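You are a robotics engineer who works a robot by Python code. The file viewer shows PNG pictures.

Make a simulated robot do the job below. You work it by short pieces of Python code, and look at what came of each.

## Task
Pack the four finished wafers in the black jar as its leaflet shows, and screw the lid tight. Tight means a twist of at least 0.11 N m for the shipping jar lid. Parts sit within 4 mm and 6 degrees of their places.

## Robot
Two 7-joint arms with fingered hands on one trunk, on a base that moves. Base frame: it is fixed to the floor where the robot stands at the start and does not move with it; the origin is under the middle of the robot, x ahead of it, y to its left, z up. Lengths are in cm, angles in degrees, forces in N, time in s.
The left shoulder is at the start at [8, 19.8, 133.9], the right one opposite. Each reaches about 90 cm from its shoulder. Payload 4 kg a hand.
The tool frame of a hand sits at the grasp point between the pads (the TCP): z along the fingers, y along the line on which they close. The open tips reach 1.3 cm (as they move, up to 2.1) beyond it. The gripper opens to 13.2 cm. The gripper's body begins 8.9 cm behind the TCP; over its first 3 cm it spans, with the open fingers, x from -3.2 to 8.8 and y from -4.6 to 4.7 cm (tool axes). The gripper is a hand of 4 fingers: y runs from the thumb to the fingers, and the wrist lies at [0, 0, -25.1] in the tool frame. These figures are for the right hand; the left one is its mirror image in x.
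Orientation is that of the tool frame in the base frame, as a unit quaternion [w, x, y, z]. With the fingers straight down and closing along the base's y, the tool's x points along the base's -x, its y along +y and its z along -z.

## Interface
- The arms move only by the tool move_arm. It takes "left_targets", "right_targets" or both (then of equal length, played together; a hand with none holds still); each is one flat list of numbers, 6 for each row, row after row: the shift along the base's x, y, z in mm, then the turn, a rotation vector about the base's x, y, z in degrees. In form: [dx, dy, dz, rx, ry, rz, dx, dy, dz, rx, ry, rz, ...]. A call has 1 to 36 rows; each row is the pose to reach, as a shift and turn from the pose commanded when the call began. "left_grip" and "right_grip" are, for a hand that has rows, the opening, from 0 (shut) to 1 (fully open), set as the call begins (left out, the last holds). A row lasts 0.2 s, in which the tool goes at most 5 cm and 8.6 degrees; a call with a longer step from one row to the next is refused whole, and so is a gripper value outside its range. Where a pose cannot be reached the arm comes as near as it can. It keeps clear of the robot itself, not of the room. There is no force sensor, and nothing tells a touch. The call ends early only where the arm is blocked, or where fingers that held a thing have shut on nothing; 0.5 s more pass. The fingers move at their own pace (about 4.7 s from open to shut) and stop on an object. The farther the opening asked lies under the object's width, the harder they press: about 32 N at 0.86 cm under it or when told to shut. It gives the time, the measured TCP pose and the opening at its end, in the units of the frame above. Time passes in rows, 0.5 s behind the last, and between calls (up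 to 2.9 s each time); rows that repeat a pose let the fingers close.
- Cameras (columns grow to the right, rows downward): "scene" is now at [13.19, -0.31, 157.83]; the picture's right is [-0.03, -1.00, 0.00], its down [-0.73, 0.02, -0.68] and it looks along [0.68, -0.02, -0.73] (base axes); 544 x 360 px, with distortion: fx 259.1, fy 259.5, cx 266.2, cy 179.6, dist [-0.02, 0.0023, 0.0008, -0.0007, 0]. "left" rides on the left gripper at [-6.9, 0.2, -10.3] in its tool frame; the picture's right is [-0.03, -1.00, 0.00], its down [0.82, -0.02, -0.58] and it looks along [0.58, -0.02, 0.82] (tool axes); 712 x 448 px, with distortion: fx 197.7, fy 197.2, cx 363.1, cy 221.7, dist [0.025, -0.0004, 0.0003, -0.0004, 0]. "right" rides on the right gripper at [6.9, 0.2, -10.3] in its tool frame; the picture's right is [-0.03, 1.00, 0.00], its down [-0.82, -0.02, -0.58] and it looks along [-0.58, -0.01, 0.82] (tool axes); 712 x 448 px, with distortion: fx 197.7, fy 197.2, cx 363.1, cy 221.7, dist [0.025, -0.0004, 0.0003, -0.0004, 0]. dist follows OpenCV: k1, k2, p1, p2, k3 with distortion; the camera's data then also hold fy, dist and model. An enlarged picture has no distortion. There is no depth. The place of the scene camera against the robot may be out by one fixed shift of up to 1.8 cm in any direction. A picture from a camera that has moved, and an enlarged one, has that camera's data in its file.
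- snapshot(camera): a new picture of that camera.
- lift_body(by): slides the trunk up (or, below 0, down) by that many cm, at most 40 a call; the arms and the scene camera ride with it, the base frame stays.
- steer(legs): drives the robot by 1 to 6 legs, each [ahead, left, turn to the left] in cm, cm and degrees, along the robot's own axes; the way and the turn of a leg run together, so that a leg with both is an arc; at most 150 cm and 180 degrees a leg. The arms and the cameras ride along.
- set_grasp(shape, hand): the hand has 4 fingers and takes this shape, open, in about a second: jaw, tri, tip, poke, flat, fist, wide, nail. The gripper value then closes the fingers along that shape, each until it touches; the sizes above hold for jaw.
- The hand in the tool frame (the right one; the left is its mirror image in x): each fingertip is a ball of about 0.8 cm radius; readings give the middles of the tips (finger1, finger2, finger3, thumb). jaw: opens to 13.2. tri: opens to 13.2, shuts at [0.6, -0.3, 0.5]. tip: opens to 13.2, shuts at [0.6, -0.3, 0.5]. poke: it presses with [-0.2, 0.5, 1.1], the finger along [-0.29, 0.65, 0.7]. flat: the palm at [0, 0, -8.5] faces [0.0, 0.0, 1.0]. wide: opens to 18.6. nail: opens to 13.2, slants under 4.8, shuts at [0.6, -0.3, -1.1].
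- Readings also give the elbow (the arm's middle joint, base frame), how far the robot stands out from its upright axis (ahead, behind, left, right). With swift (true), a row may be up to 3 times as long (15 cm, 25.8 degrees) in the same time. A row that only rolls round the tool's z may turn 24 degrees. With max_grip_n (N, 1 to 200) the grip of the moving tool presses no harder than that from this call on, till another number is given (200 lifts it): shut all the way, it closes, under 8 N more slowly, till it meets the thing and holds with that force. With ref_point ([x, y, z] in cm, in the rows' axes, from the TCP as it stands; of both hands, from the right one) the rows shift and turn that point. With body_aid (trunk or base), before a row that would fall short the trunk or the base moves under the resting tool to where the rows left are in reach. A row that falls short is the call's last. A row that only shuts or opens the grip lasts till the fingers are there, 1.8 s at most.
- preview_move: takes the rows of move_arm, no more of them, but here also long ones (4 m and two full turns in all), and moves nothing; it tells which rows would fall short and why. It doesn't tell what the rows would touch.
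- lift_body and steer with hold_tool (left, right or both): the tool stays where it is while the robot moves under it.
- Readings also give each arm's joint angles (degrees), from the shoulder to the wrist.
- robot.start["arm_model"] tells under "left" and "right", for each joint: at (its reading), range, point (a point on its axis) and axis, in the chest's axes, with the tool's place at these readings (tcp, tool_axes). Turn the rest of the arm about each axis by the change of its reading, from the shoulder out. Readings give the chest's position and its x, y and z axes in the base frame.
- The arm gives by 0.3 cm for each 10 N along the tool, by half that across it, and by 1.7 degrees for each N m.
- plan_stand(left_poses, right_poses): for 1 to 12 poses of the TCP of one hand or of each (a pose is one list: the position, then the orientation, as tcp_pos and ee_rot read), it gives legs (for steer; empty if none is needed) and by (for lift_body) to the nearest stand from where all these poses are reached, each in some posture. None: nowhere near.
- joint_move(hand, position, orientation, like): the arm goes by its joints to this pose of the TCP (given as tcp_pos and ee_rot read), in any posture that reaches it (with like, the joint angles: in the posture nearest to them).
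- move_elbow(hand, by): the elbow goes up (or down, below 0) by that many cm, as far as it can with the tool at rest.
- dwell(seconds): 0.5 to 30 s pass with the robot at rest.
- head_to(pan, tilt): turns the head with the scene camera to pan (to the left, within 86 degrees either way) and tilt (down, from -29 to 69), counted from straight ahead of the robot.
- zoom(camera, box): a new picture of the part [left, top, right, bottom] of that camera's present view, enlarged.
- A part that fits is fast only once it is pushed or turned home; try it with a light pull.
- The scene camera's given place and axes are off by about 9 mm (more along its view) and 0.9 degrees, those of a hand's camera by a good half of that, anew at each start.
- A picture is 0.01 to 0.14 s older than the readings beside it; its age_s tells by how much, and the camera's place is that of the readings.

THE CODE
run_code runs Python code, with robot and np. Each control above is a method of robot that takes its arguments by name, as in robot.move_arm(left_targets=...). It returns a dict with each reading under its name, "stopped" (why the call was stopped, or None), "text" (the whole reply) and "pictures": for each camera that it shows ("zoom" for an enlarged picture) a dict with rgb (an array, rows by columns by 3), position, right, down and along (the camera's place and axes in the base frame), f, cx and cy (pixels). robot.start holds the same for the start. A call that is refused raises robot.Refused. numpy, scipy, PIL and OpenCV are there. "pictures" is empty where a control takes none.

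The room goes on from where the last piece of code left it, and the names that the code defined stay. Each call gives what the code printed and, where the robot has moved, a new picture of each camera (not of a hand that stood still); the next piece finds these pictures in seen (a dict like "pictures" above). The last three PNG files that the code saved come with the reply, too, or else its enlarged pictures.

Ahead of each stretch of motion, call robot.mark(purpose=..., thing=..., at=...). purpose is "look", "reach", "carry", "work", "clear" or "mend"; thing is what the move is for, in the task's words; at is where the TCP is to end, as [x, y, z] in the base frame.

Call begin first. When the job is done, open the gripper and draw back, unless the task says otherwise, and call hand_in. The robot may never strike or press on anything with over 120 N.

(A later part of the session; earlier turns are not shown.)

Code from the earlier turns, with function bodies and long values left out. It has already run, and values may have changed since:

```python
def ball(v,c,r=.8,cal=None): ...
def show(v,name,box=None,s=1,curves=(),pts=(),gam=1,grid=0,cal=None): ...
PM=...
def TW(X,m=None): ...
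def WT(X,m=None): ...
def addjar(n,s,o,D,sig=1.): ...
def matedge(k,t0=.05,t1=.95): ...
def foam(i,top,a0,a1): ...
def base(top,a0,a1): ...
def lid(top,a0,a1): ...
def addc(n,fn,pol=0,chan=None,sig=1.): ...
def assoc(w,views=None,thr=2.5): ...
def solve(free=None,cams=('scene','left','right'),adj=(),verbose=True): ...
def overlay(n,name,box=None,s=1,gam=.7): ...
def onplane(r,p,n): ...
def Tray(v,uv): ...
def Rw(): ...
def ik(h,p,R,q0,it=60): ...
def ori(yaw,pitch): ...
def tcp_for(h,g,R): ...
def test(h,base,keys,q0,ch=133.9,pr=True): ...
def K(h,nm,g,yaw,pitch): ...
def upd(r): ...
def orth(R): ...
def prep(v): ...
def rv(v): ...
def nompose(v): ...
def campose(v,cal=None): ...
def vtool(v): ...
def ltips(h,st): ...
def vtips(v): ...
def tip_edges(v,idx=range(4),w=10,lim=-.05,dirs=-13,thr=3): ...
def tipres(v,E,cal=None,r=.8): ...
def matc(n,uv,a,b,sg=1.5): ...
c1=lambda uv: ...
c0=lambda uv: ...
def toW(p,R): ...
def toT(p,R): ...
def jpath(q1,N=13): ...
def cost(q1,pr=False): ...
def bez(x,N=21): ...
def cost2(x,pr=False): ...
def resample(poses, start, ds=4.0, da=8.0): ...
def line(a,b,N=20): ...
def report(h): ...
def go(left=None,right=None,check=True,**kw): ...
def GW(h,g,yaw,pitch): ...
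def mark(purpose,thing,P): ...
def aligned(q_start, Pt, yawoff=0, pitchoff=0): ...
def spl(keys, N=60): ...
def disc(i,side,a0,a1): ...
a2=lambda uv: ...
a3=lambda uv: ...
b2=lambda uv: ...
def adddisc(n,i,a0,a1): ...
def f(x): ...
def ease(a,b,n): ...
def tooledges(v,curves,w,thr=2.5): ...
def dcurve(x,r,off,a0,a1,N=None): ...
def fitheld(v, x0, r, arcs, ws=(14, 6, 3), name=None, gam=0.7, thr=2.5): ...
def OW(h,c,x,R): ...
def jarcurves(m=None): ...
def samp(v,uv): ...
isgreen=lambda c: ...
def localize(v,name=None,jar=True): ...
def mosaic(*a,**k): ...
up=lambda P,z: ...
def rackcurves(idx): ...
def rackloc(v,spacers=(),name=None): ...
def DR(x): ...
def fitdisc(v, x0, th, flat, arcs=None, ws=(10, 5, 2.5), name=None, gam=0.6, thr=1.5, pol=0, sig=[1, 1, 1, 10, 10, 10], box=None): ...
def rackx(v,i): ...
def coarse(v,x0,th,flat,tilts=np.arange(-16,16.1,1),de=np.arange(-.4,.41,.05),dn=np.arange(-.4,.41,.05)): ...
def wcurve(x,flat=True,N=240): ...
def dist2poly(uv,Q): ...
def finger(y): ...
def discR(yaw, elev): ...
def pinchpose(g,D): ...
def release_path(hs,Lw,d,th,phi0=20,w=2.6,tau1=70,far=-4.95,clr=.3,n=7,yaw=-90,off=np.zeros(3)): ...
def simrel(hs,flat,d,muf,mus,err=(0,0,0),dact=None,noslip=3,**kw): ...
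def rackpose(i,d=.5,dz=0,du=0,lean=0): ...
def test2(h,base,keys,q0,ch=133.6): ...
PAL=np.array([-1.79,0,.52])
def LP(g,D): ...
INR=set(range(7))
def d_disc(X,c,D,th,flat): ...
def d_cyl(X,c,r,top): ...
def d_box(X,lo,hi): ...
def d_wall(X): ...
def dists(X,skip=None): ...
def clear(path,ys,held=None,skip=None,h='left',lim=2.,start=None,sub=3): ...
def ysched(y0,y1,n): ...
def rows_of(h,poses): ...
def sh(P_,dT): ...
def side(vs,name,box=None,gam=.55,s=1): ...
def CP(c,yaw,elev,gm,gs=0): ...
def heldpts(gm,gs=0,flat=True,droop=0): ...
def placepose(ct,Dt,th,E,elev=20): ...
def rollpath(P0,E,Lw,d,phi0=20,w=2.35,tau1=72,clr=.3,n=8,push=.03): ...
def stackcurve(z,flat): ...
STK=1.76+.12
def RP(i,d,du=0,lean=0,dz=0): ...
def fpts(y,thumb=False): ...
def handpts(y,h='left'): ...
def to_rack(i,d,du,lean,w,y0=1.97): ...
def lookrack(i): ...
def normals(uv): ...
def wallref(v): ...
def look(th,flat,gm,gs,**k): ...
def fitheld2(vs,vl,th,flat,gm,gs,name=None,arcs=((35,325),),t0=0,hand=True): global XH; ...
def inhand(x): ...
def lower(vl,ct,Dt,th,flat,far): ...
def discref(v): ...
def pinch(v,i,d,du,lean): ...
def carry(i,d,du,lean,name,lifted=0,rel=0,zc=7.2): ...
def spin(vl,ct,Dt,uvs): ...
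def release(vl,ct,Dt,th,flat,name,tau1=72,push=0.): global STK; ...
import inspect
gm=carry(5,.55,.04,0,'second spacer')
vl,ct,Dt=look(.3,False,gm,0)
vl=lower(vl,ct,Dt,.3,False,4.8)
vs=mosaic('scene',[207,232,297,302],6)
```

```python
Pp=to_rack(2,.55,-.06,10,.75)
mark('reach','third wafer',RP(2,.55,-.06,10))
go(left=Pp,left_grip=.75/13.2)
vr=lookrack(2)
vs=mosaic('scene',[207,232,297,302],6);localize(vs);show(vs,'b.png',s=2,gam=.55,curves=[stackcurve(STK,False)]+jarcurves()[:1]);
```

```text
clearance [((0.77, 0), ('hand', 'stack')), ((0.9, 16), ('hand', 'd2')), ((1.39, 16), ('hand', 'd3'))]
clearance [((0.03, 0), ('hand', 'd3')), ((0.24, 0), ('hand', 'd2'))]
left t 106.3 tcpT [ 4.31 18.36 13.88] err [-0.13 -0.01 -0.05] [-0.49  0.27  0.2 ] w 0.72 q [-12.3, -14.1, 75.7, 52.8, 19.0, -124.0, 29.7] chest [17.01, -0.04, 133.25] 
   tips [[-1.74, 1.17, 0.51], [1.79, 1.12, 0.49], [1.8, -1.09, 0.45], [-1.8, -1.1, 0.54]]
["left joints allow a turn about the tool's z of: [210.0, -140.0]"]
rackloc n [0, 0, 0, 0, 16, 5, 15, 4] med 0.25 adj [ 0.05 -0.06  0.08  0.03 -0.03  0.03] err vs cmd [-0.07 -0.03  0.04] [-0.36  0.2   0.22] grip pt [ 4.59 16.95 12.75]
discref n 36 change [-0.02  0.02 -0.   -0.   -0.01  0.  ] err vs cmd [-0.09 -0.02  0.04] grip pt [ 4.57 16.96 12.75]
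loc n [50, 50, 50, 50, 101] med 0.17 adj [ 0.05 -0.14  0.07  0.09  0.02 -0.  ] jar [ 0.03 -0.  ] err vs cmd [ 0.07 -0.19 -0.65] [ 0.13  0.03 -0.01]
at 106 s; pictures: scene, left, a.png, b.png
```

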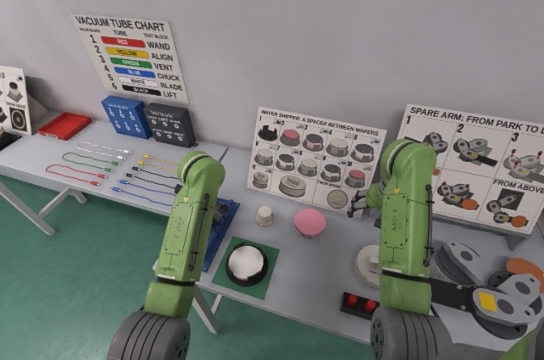

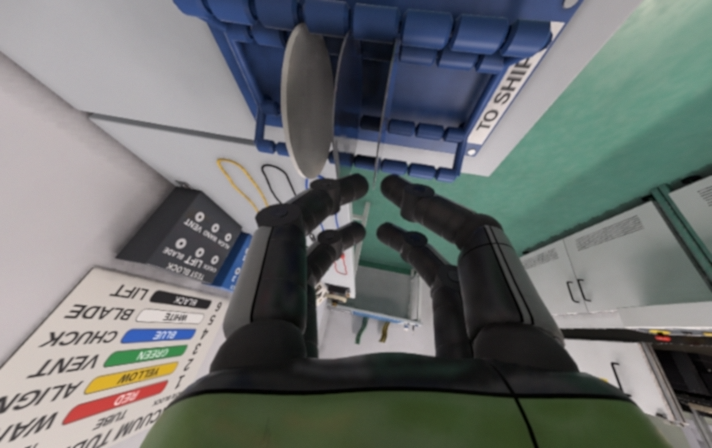

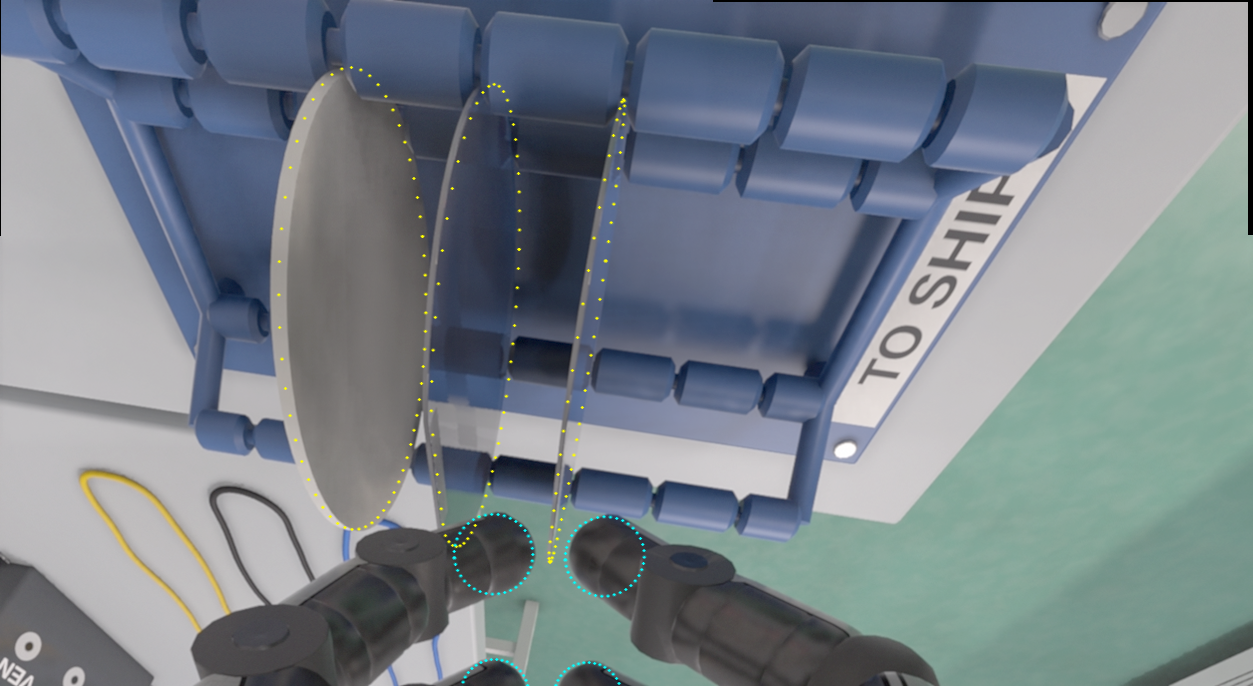

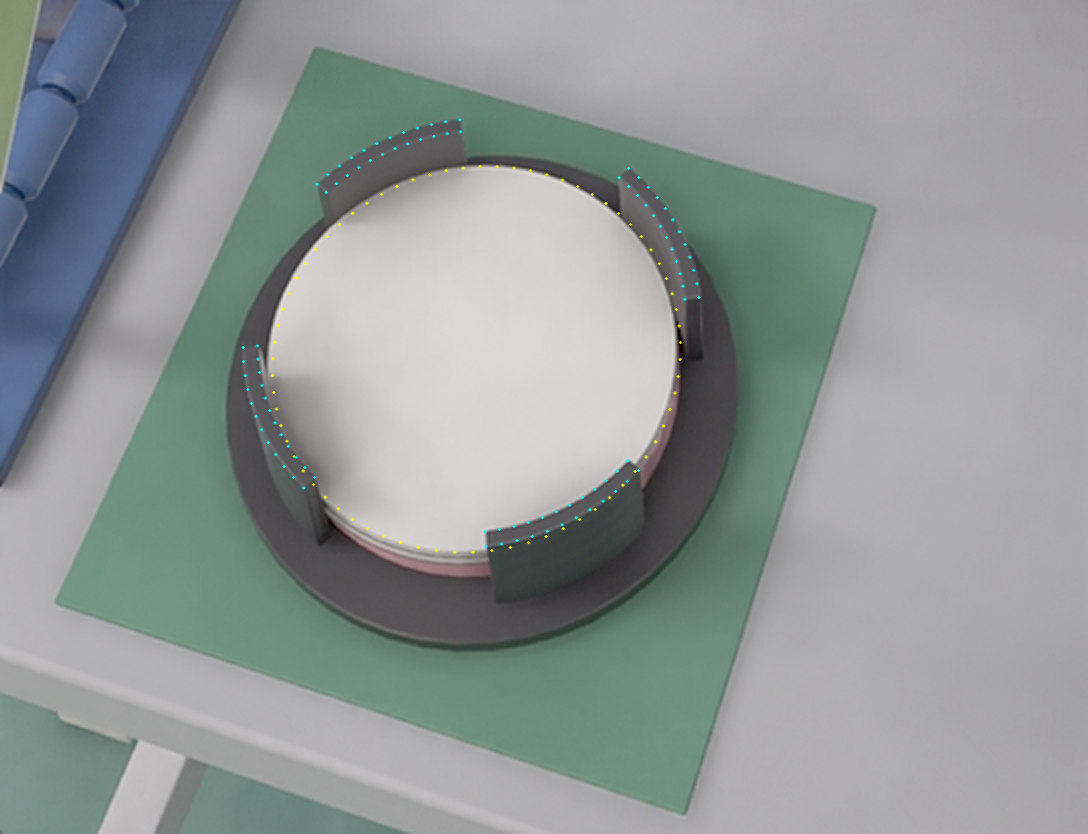

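```python
for lean in (10,12,14):
    for d,du in((.55,-.02),(.55,-.08),(.5,-.08),(.6,-.02)):
        print(lean,d,du,end=' ');clear([RP(2,d,du,lean)],.8+.72/2,start=RP(2,d,du,lean,2),lim=1)
```

```text
10 0.55 -0.02 clearance [((0.01, 0), ('hand', 'd3')), ((0.26, 0), ('hand', 'd2'))]
10 0.55 -0.08 clearance [((0.05, 0), ('hand', 'd3')), ((0.2, 0), ('hand', 'd2'))]
10 0.5 -0.08 clearance [((0.09, 0), ('hand', 'd3')), ((0.2, 0), ('hand', 'd2'))]
10 0.6 -0.02 clearance [((-0.03, 0), ('hand', 'd3')), ((0.26, 0), ('hand', 'd2'))]
12 0.55 -0.02 clearance [((0.08, 0), ('hand', 'd3')), ((0.25, 0), ('hand', 'd2'))]
12 0.55 -0.08 clearance [((0.13, 0), ('hand', 'd3')), ((0.19, 0), ('hand', 'd2'))]
12 0.5 -0.08 clearance [((0.16, 0), ('hand', 'd3')), ((0.19, 0), ('hand', 'd2'))]
12 0.6 -0.02 clearance [((0.05, 0), ('hand', 'd3')), ((0.25, 0), ('hand', 'd2'))]
14 0.55 -0.02 clearance [((0.15, 0), ('hand', 'd3')), ((0.25, 0), ('hand', 'd2'))]
14 0.55 -0.08 clearance [((0.19, 0), ('hand', 'd2')), ((0.2, 0), ('hand', 'd3'))]
14 0.5 -0.08 clearance [((0.19, 0), ('hand', 'd2')), ((0.23, 0), ('hand', 'd3'))]
14 0.6 -0.02 clearance [((0.12, 0), ('hand', 'd3')), ((0.25, 0), ('hand', 'd2'))]
at 106 s; pictures: none, as the robot has not moved
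```

```python
vr=pinch(vr,2,.55,-.05,12)
```

```text
left t 107.2 tcpT [ 4.27 18.41 11.86] err [-0.14  0.04 -0.06] [-0.08 -0.13  0.21] w 0.72 q [-12.3, -16.5, 73.1, 55.7, 15.7, -117.7, 27.9] chest [17.02, -0.05, 133.25] 
   tips [[-1.74, 1.17, 0.51], [1.79, 1.12, 0.49], [1.8, -1.09, 0.45], [-1.8, -1.1, 0.54]]
["left joints allow a turn about the tool's z of: [200.0, -140.0]"]
left t 108.4 tcpT [ 4.24 18.43 11.87] err [-0.17  0.06 -0.05] [-0.08 -0.13  0.21] w 0.0 q [-12.3, -16.5, 73.1, 55.7, 15.7, -117.8, 27.9] chest [16.99, -0.04, 133.25] 
   tips [[-1.85, 0.61, 0.47], [1.77, 0.5, 0.41], [1.74, -0.51, 0.41], [-1.78, -0.46, 0.36]]
["left joints allow a turn about the tool's z of: [200.0, -140.0]"]
rackloc n [0, 0, 0, 0, 16, 4, 15, 8] med 0.49 adj [ 0.05 -0.17  0.09 -0.03  0.03 -0.3 ] err vs cmd [ 0.06 -0.13  0.03] [-0.08 -0.09 -0.1 ] grip pt [ 4.73 16.86 10.73]
discref n 36 change [-0.06  0.07 -0.03 -0.   -0.    0.01] err vs cmd [-0.02 -0.08  0.01] grip pt [ 4.65 16.91 10.71]
at 108 s; pictures: scene, left, a.png
```

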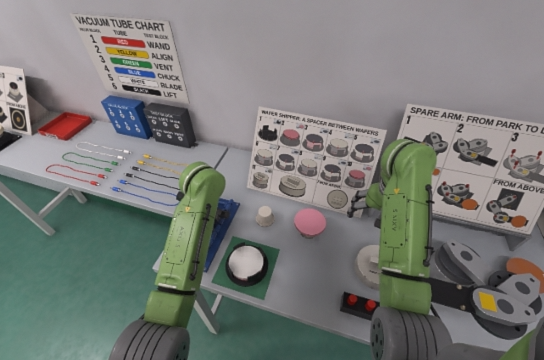

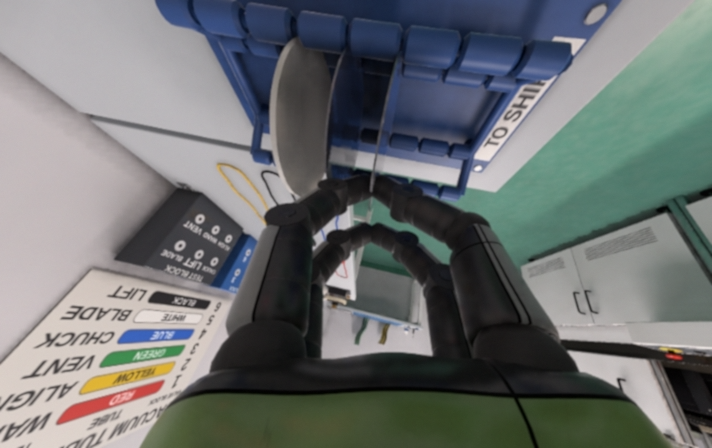

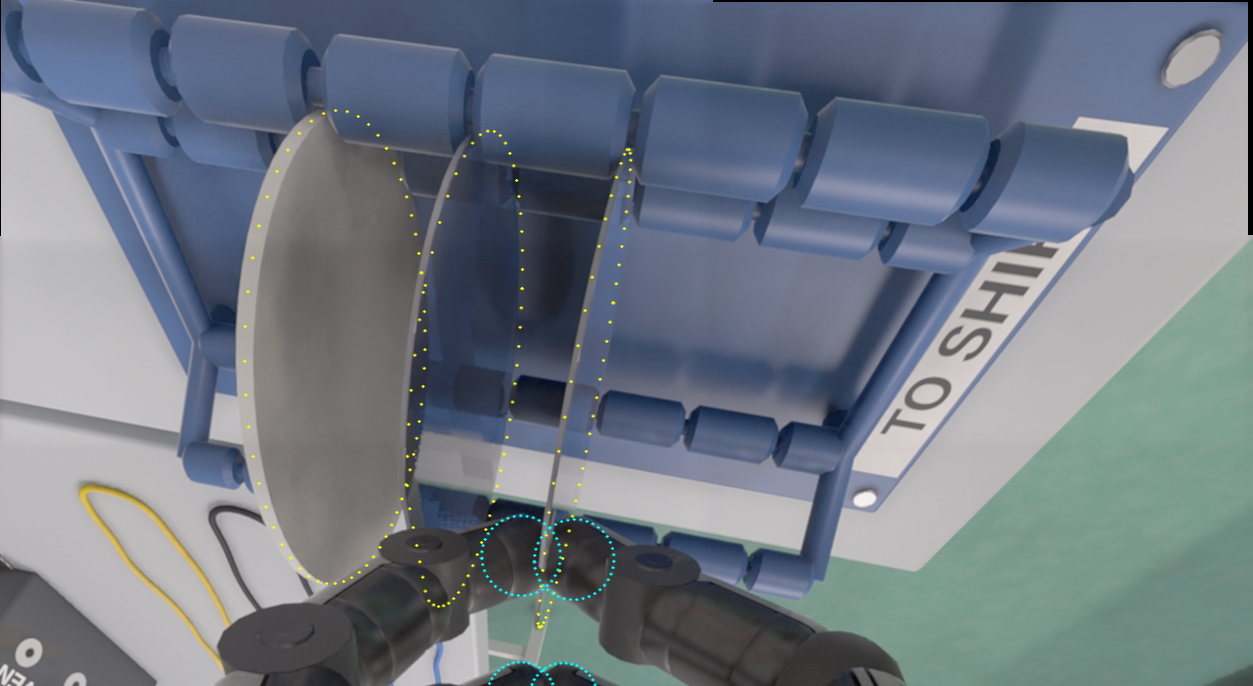

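```python
gm=carry(2,.54,-.05,12,'third wafer',lifted=0,rel=2)
vl,ct,Dt=look(.12,True,gm,0)
```

```text
clearance [((0.21, 0), ('held', 'rail')), ((1.04, 0), ('held', 'd3')), ((1.47, 0), ('hand', 'd3')), ((1.54, 22), ('held', 'wall'))]
left t 113.9 tcpT [ 1.48 -4.9   8.96] err [ 0.1  -0.06 -0.14] [-0.36 -0.02 -0.08] w 0.0 q [-61.9, -10.7, 51.3, 50.1, -24.0, -128.2, -30.1] chest [16.91, -0.14, 132.93] 
   tips [[-1.85, 0.61, 0.47], [1.77, 0.5, 0.41], [1.74, -0.51, 0.41], [-1.78, -0.46, 0.36]]
["left joints allow a turn about the tool's z of: [140.0, -200.0]"]
loc n [15, 50, 50, 24, 63] med 0.04 adj [ 0.03 -0.06  0.04  0.01  0.    0.02] jar [0.05 0.01] err vs cmd [ 0.01 -0.26 -1.02] [ 0.12 -0.02  0.01]
loc n [3, 3, 0, 33, 41] med 0.22 adj [-0.33  0.16 -0.36 -0.04 -1.7  -0.62] jar [0.   0.01] err vs cmd [-0.15 -0.17 -0.1 ] [ 0.31 -1.62 -0.72]
wallref n 156 med 0.3 adj [-0.04  0.1  -0.02  0.01 -0.2  -0.27] err vs cmd [ 0.06 -0.07 -0.08]
held: pinch in disc [ 4.1  -0.05  0.03] tilt [-0.698  1.27   1.005] n 115 143 centre [0.13 0.01 7.04] m [-0.007 -0.934  0.357] s [ 1.    -0.011 -0.008] far edge [0.16 4.66 5.2 ]
at 114 s; pictures: scene, left, a.png
```

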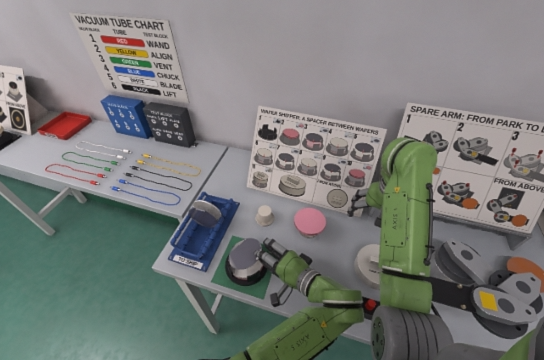

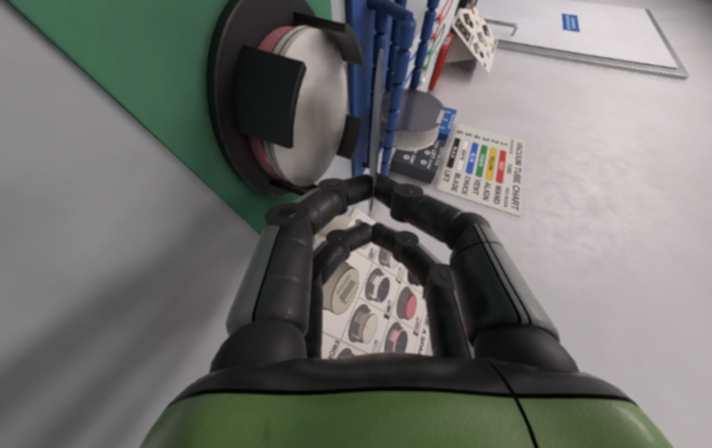

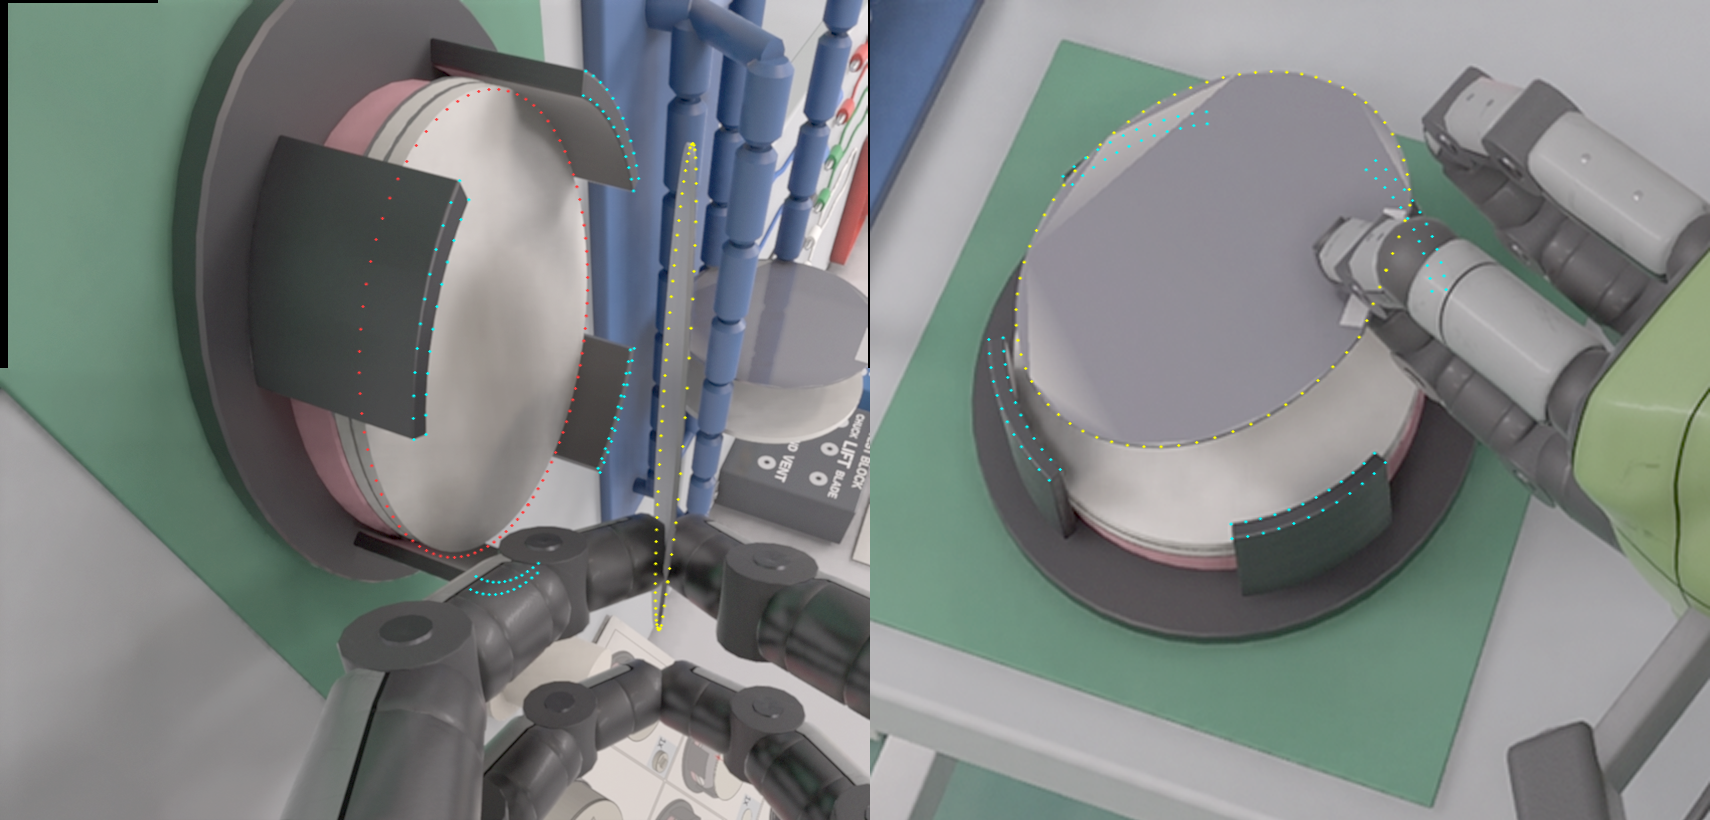

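```python
vl=lower(vl,ct,Dt,.12,True,4.82)
```

```text
clearance [((0.13, 4), ('held', 'wall')), ((0.22, 5), ('held', 'stack')), ((0.83, 5), ('hand', 'wall')), ((1.04, 5), ('hand', 'stack'))]
left t 115.4 tcpT [ 1.43 -4.63  6.71] err [ 0.08  0.03 -0.02] [0.06 0.41 0.45] w 0.0 q [-61.5, -9.3, 48.8, 48.0, -23.6, -126.5, -27.2] chest [16.91, -0.13, 132.93] 
   tips [[-1.85, 0.61, 0.47], [1.77, 0.5, 0.41], [1.74, -0.51, 0.41], [-1.78, -0.46, 0.36]]
["left joints allow a turn about the tool's z of: [150.0, -200.0]"]
loc n [33, 50, 50, 21, 66] med 0.04 adj [ 0.03 -0.07  0.04  0.04 -0.    0.01] jar [0.04 0.  ] err vs cmd [ 0.   -0.27 -1.02] [ 0.13 -0.02  0.  ]
loc n [0, 5, 0, 26, 29] med 0.11 adj [-0.07  0.   -0.14  0.58  0.   -0.05] jar [0.   0.01] err vs cmd [ 0.03  0.   -0.13] [0.51 0.59 0.4 ]
wallref n 114 med 0.59 adj [0.01 0.06 0.12 0.19 0.62 0.  ] err vs cmd [ 0.07  0.07 -0.01]
far edge [-0.08  4.88  2.71] stack 2.5999999999999996
at 115 s; pictures: scene, left, a.png
```

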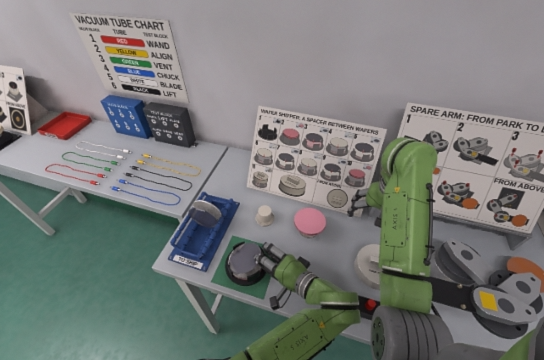

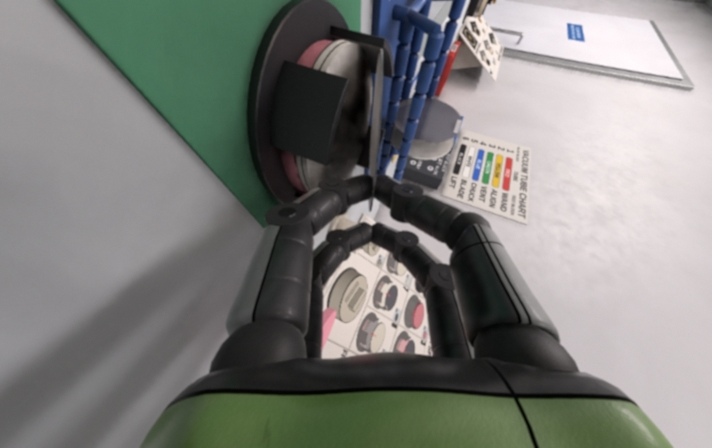

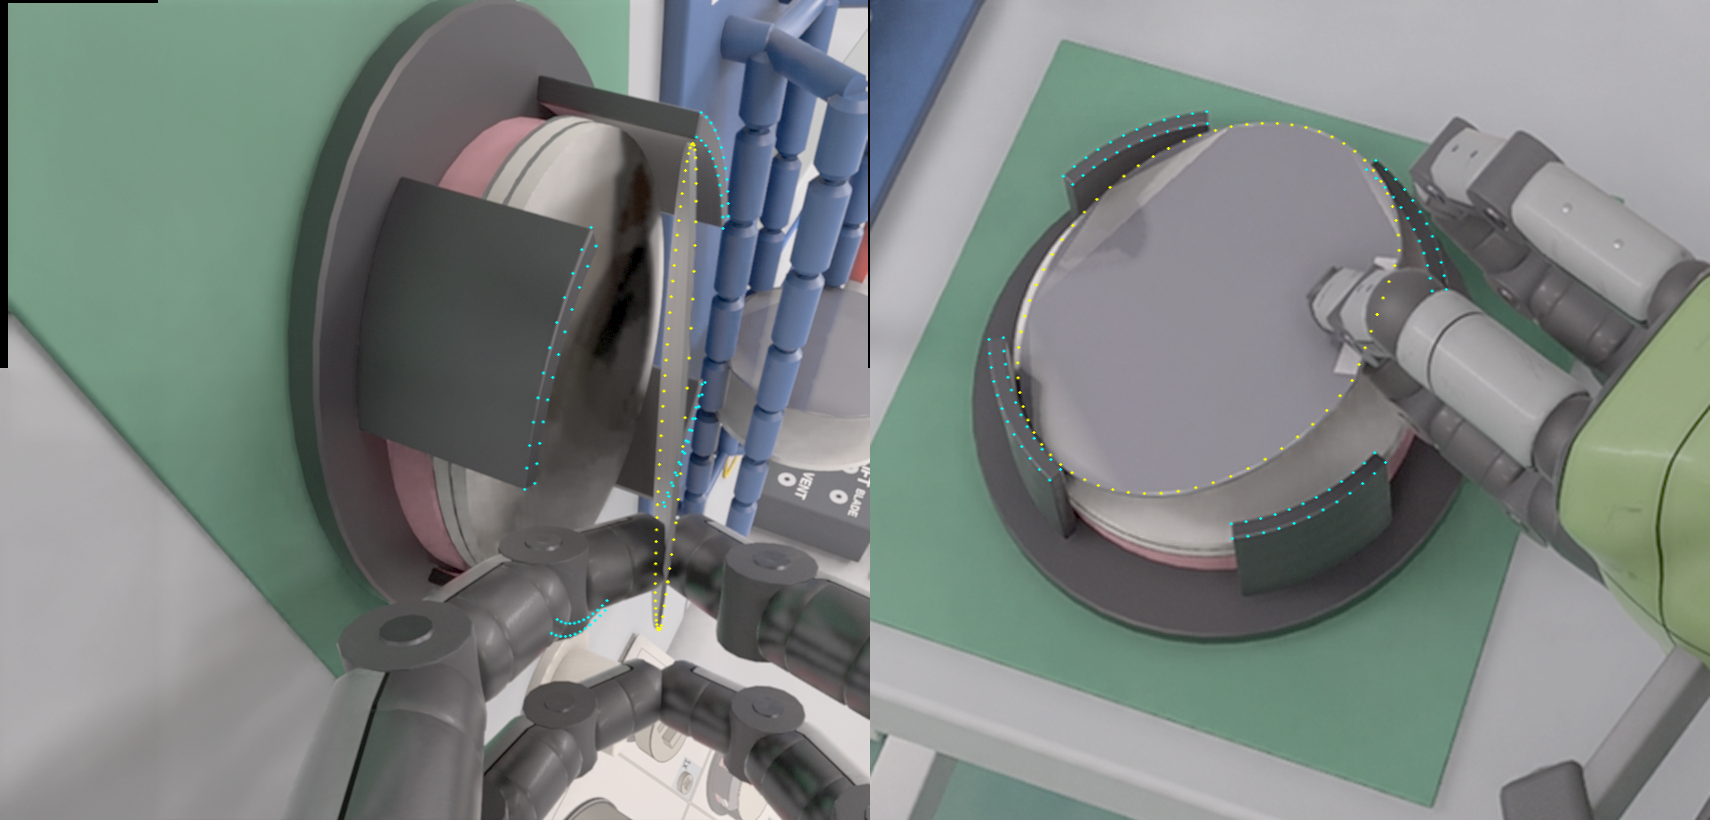

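```python
release(vl,ct,Dt,.12,True,'third wafer',72,0.)
vs=mosaic('scene',[207,232,297,302],6);localize(vs);show(vs,'a.png',s=2,gam=.55,curves=[stackcurve(STK,True)]+jarcurves()[:1]);
```

```text
lower tip [ 0.02 -4.26  4.35] -> [-0.02 -4.99  3.7 ]
clearance [((0.28, 5), ('hand', 'stack')), ((0.52, 0), ('hand', 'wall'))]
left t 119.9 tcpT [ 1.4  -4.47  5.58] err [-0.01  0.02  0.03] [ 0.11 -0.47  0.59] w 2.34 q [-40.3, -36.8, 64.0, 80.2, 9.8, -97.7, -49.6] chest [16.92, -0.14, 132.7] 
   tips [[-1.8, 1.98, 0.51], [1.75, 1.93, 0.46], [1.9, -2.03, 0.48], [-1.73, -1.95, 0.48]]
["left joints allow a turn about the tool's z of: [120.0, -220.0]"]
loc n [7, 9, 0, 19, 24] med 0.3 adj [-0.1   0.01  0.09 -0.28  0.32 -0.02] jar [0.   0.01] err vs cmd [-0.14 -0.1   0.09] [-0.24 -0.27  0.61]
wallref n 154 med 0.36 adj [-0.13 -0.01 -0.07 -0.06 -0.29 -0.14] err vs cmd [-0.11 -0.11  0.03]
loc n [29, 50, 13, 4, 33] med 0.01 adj [ 0.02 -0.01  0.01  0.01 -0.01 -0.01] jar [-0.01 -0.02] err vs cmd [-0.06 -0.16 -1.05] [ 0.09 -0.05 -0.02]
at 120 s; pictures: scene, left, b.png, a.png
```

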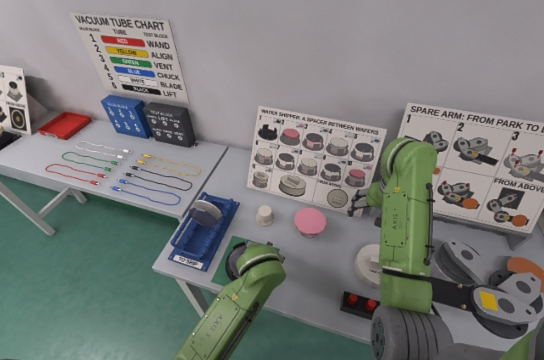

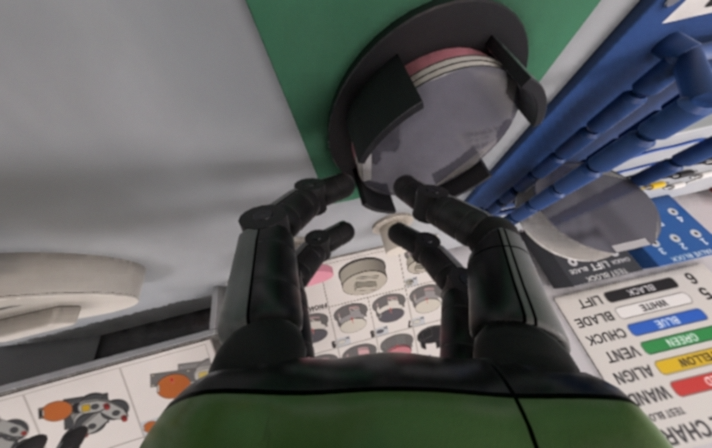

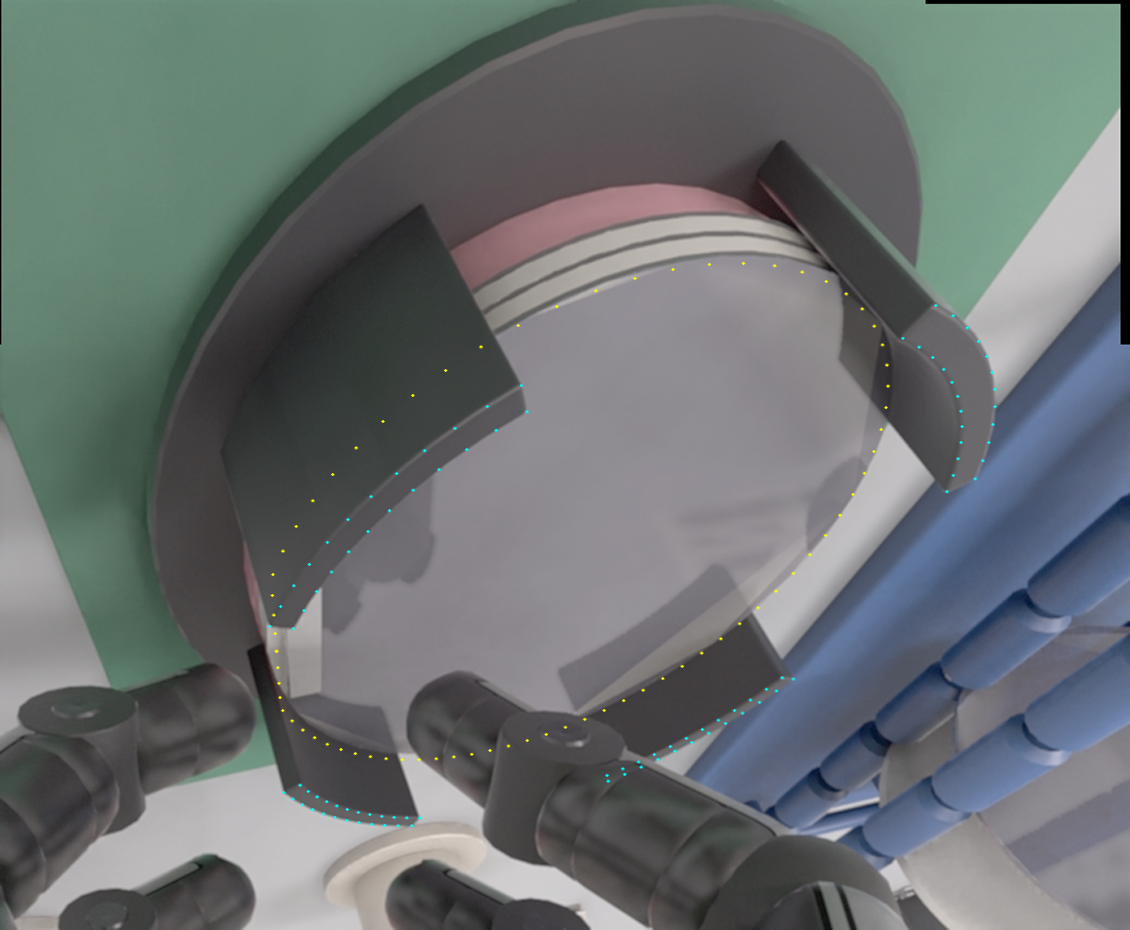

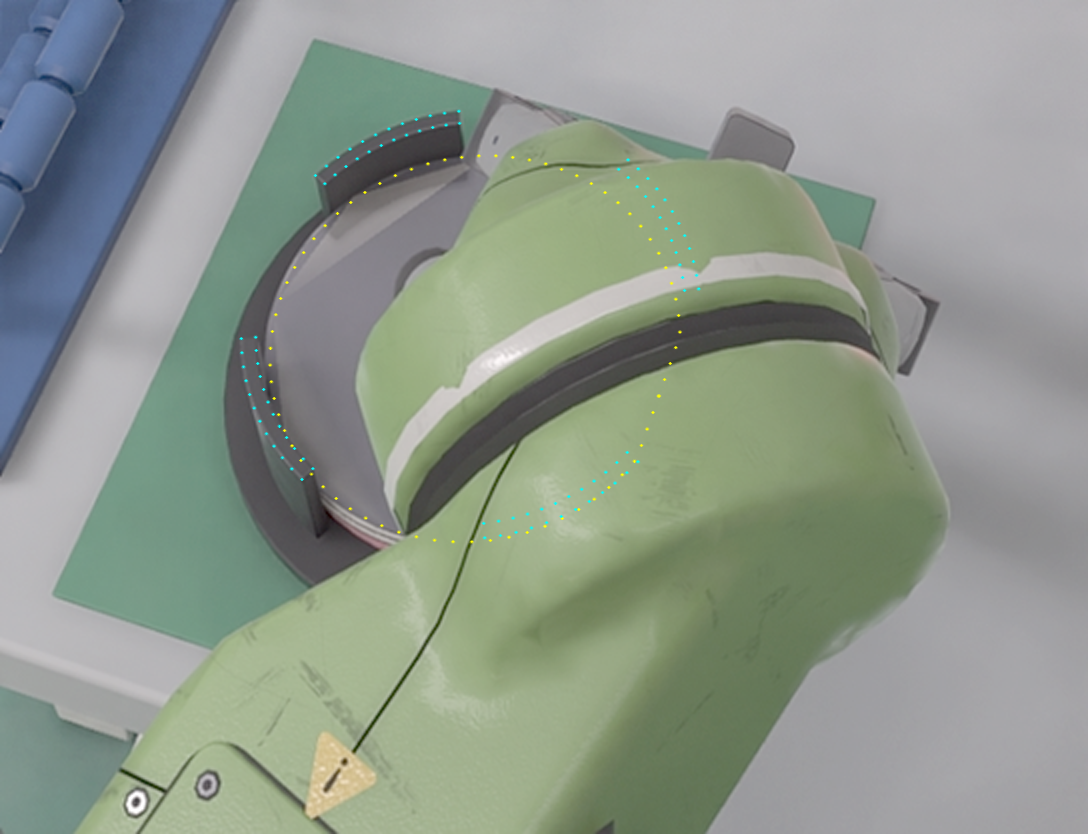

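```python
for lean in (0,-4,-7,-10):
    for d,du,w in((.5,.04,.9),(.5,.08,.85)):
        print(lean,d,du,w,end=' ');clear([RP(4,d,du,lean)],.8+w/2,start=RP(4,d,du,lean,2),lim=1)
```

```text
0 0.5 0.04 0.9 clearance [((0.26, 0), ('hand', 'd4')), ((0.48, 0), ('hand', 'd3'))]
0 0.5 0.08 0.85 clearance [((0.2, 0), ('hand', 'd4')), ((0.53, 0), ('hand', 'd3'))]
-4 0.5 0.04 0.9 clearance [((0.26, 0), ('hand', 'd4')), ((0.6, 0), ('hand', 'd3'))]
-4 0.5 0.08 0.85 clearance [((0.19, 0), ('hand', 'd4')), ((0.65, 0), ('hand', 'd3'))]
-7 0.5 0.04 0.9 clearance [((0.25, 0), ('hand', 'd4')), ((0.68, 0), ('hand', 'd3'))]
-7 0.5 0.08 0.85 clearance [((0.19, 0), ('hand', 'd4')), ((0.73, 0), ('hand', 'd3'))]
-10 0.5 0.04 0.9 clearance [((0.24, 0), ('hand', 'd4')), ((0.76, 0), ('hand', 'd3'))]
-10 0.5 0.08 0.85 clearance [((0.18, 0), ('hand', 'd4')), ((0.81, 0), ('hand', 'd3'))]
at 120 s; pictures: none, as the robot has not moved
```

```python
Pp=to_rack(4,.45,.04,0,.9)
mark('reach','third spacer',RP(4,.45,.04,0))
go(left=Pp,left_grip=.9/13.2)
vr=lookrack(4)
vs=mosaic('scene',[207,232,297,302],6);localize(vs);show(vs,'b.png',s=2,gam=.55,curves=[stackcurve(STK,True)]+jarcurves()[:1]);
```

```text
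clearance [((0.77, 0), ('hand', 'stack')), ((1.08, 16), ('hand', 'd4'))]
clearance [((0.26, 0), ('hand', 'd4')), ((0.5, 0), ('hand', 'd3'))]
left t 123.7 tcpT [10.18 18.4  14.32] err [-0.12  0.03 -0.  ] [0.43 0.33 0.73] w 0.89 q [-14.3, 13.8, 64.9, 28.0, 19.0, -128.3, 32.9] chest [17.05, -0.06, 132.9] 
   tips [[-1.79, 1.28, 0.55], [1.83, 1.15, 0.44], [1.81, -1.17, 0.48], [-1.77, -1.27, 0.47]]
["left joints allow a turn about the tool's z of: [210.0, -140.0]"]
rackloc n [0, 0, 0, 0, 4, 4, 0, 2] med 0.14 adj [ 0.23 -0.2   0.14  0.   -0.   -0.01] err vs cmd [ 0.21 -0.06  0.15] [0.42 0.32 0.76] grip pt [10.53 16.94 13.2 ]
discref n 13 change [ 0.01 -0.04 -0.02 -0.    0.   -0.01] err vs cmd [ 0.23 -0.1   0.12] grip pt [10.55 16.9  13.18]
loc n [50, 50, 50, 50, 99] med 0.18 adj [ 0.02 -0.12  0.1   0.07  0.03 -0.01] jar [0.03 0.  ] err vs cmd [ 0.15 -0.18 -0.98] [ 0.11  0.07 -0.01]
at 124 s; pictures: scene, left, a.png, b.png
```

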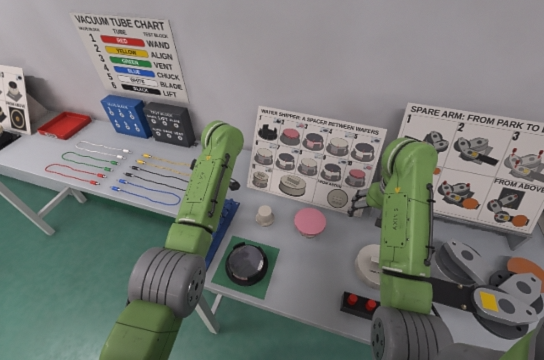

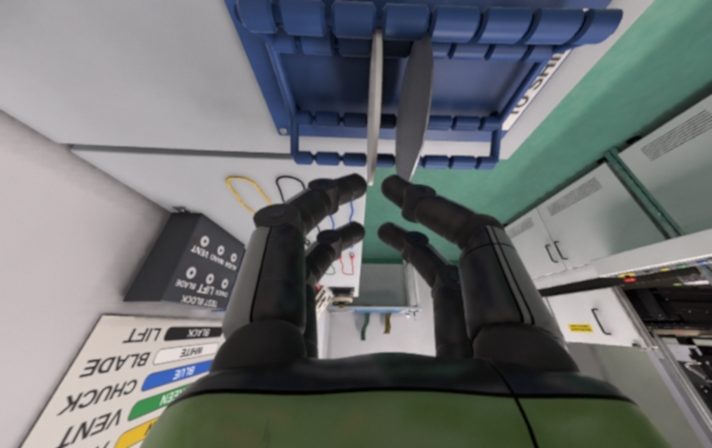

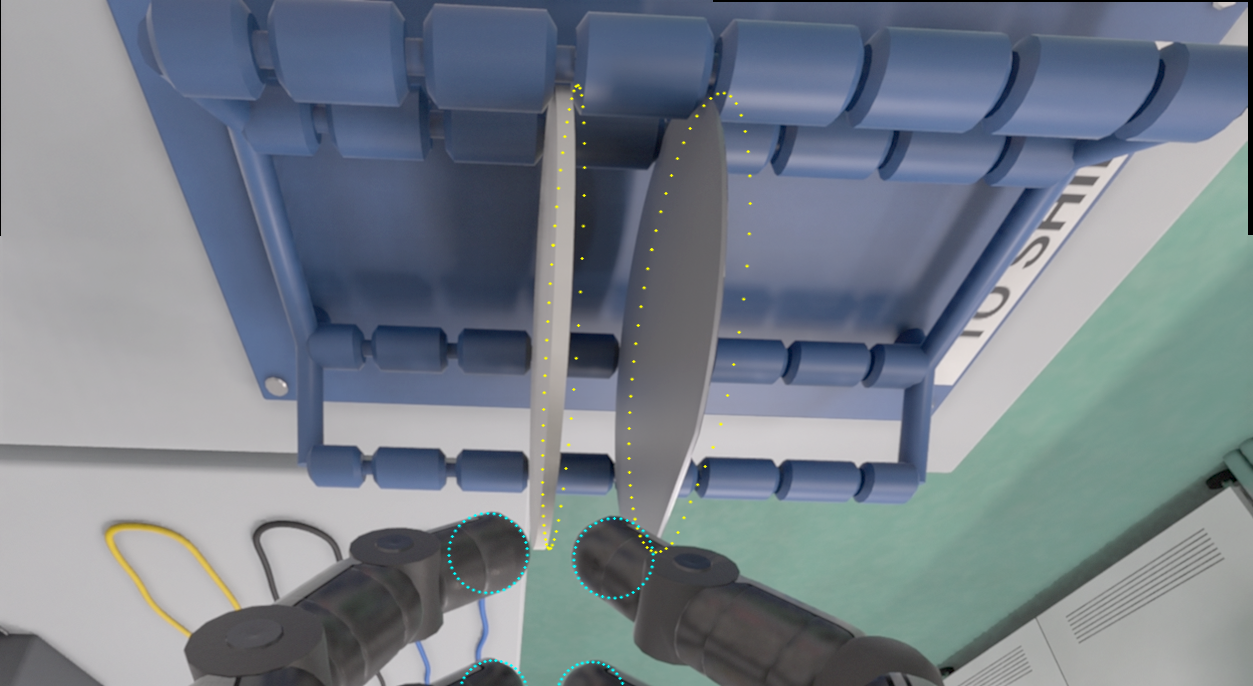

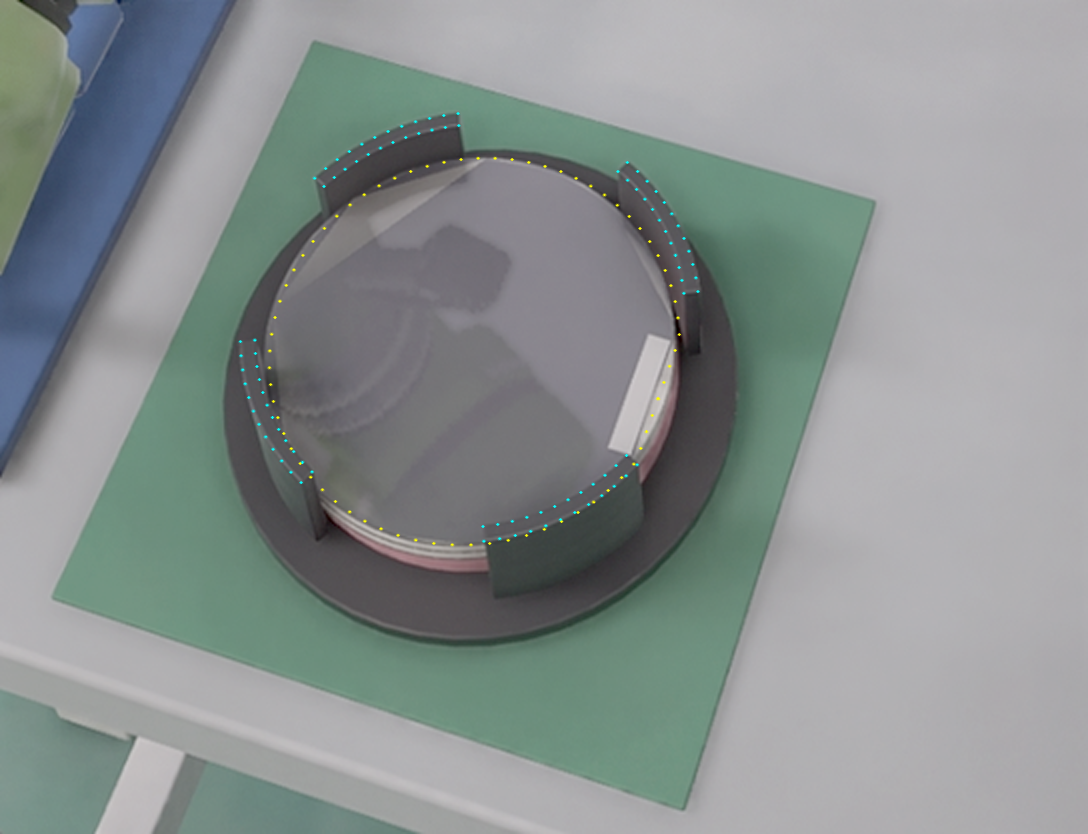

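```python
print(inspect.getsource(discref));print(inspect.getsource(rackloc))
vr['adj']=vr['adj']*0;discref(vr)
def showrack(v): show(v,'a.png',gam=.6,curves=[TW(np.vstack([wcurve(np.array([PM['d%d'%j],PM['dv'],PM['dh'],0,0,0]),j<4,60) for j in INR])),np.vstack([ball(v,c) for c in vtips(v)])])
showrack(vr)
```

```text
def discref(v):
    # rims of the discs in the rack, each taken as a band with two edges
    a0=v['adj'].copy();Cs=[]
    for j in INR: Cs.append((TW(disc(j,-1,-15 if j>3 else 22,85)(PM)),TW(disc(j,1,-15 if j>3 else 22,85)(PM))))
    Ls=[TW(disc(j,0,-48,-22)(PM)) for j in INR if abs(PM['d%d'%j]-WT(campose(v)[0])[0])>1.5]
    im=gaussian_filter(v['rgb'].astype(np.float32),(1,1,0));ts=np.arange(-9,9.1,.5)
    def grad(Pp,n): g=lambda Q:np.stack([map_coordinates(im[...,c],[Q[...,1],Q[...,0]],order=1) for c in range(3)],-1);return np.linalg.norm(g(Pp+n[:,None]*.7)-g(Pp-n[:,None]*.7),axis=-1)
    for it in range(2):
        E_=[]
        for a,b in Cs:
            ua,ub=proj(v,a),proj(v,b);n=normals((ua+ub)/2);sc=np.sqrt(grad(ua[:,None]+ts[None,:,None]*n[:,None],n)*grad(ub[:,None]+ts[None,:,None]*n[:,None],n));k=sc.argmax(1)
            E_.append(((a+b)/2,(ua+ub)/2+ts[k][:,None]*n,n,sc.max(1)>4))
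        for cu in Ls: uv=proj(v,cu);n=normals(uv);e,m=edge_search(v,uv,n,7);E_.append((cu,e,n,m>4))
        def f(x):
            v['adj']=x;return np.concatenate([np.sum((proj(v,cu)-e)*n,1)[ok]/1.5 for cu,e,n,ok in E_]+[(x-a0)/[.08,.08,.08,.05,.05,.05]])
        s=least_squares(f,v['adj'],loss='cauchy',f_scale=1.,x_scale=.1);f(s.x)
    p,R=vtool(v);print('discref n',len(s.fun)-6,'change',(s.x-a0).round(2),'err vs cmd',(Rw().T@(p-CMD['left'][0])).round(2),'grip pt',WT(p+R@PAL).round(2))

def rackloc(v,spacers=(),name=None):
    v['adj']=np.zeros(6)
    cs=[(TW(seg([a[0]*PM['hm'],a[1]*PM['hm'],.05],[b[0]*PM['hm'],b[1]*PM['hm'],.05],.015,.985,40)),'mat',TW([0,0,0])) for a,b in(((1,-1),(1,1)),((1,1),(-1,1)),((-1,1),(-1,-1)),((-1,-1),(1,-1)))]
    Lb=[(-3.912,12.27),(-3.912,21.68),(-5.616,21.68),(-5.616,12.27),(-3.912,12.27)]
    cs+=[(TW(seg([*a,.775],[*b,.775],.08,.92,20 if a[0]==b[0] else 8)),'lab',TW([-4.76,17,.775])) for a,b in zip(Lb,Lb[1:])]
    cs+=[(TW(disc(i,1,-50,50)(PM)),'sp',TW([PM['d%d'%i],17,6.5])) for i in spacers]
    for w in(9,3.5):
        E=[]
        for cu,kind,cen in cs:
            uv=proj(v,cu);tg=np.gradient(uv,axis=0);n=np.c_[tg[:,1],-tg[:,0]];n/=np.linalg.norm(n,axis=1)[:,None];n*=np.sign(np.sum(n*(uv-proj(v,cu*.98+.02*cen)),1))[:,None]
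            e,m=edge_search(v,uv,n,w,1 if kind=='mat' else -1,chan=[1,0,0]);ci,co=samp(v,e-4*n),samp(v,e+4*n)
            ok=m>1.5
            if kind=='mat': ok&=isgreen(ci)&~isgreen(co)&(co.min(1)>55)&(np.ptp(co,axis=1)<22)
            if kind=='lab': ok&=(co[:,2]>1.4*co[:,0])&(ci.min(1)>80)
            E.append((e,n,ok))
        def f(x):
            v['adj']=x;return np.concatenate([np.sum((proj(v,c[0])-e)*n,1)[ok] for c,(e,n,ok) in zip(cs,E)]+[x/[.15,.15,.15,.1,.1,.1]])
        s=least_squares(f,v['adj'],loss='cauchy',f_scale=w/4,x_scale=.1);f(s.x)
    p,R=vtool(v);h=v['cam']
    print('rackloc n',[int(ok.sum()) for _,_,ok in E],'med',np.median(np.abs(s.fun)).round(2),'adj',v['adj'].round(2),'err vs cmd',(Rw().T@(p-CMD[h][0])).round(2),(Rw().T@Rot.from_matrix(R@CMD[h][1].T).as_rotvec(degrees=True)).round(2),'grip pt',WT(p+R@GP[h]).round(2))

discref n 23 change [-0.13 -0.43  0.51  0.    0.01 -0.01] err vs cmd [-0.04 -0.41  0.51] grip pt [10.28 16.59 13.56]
at 124 s; pictures: a.png
```

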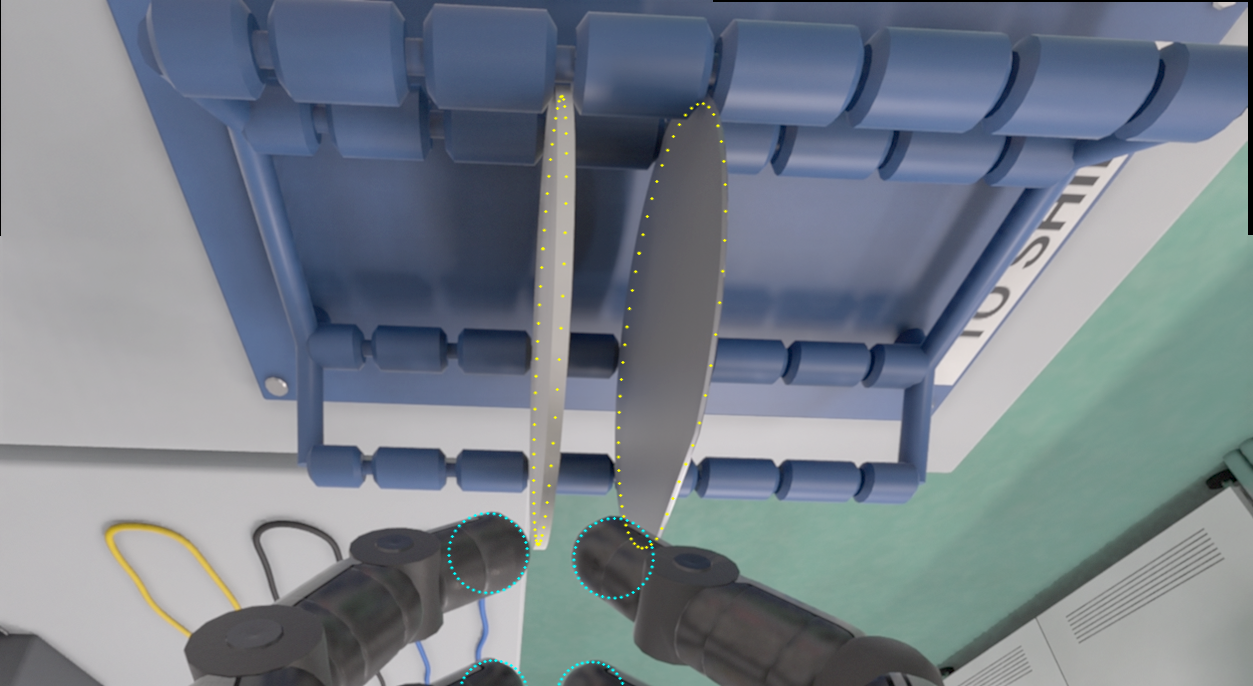

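```python
vr['adj']=vr['adj']*0
INR.discard(3);discref(vr);INR.add(3)
print(vr['adj'].round(2))
vr['adj']=np.r_[Rw()@np.array([-.08,0,0.02]),0,0,0]
p,R=vtool(vr);print(WT(p+R@PAL))
PM['d3']=7.48
showrack(vr)
show(vr,'b.png',[480,380,760,620],4,gam=.6,curves=[TW(np.vstack([wcurve(np.array([PM['d%d'%j],PM['dv'],PM['dh'],0,0,0]),j<4,120) for j in INR])),np.vstack([ball(vr,c) for c in vtips(vr)])]);
```

```text
discref n 14 change [-0.04 -0.03 -0.02 -0.    0.01 -0.01] err vs cmd [-0.1  -0.01 -0.02] grip pt [10.22 16.99 13.03]
[-0.04 -0.03 -0.02 -0.    0.01 -0.01]
[10.164 17.039 13.078]
at 124 s; pictures: a.png, b.png
```

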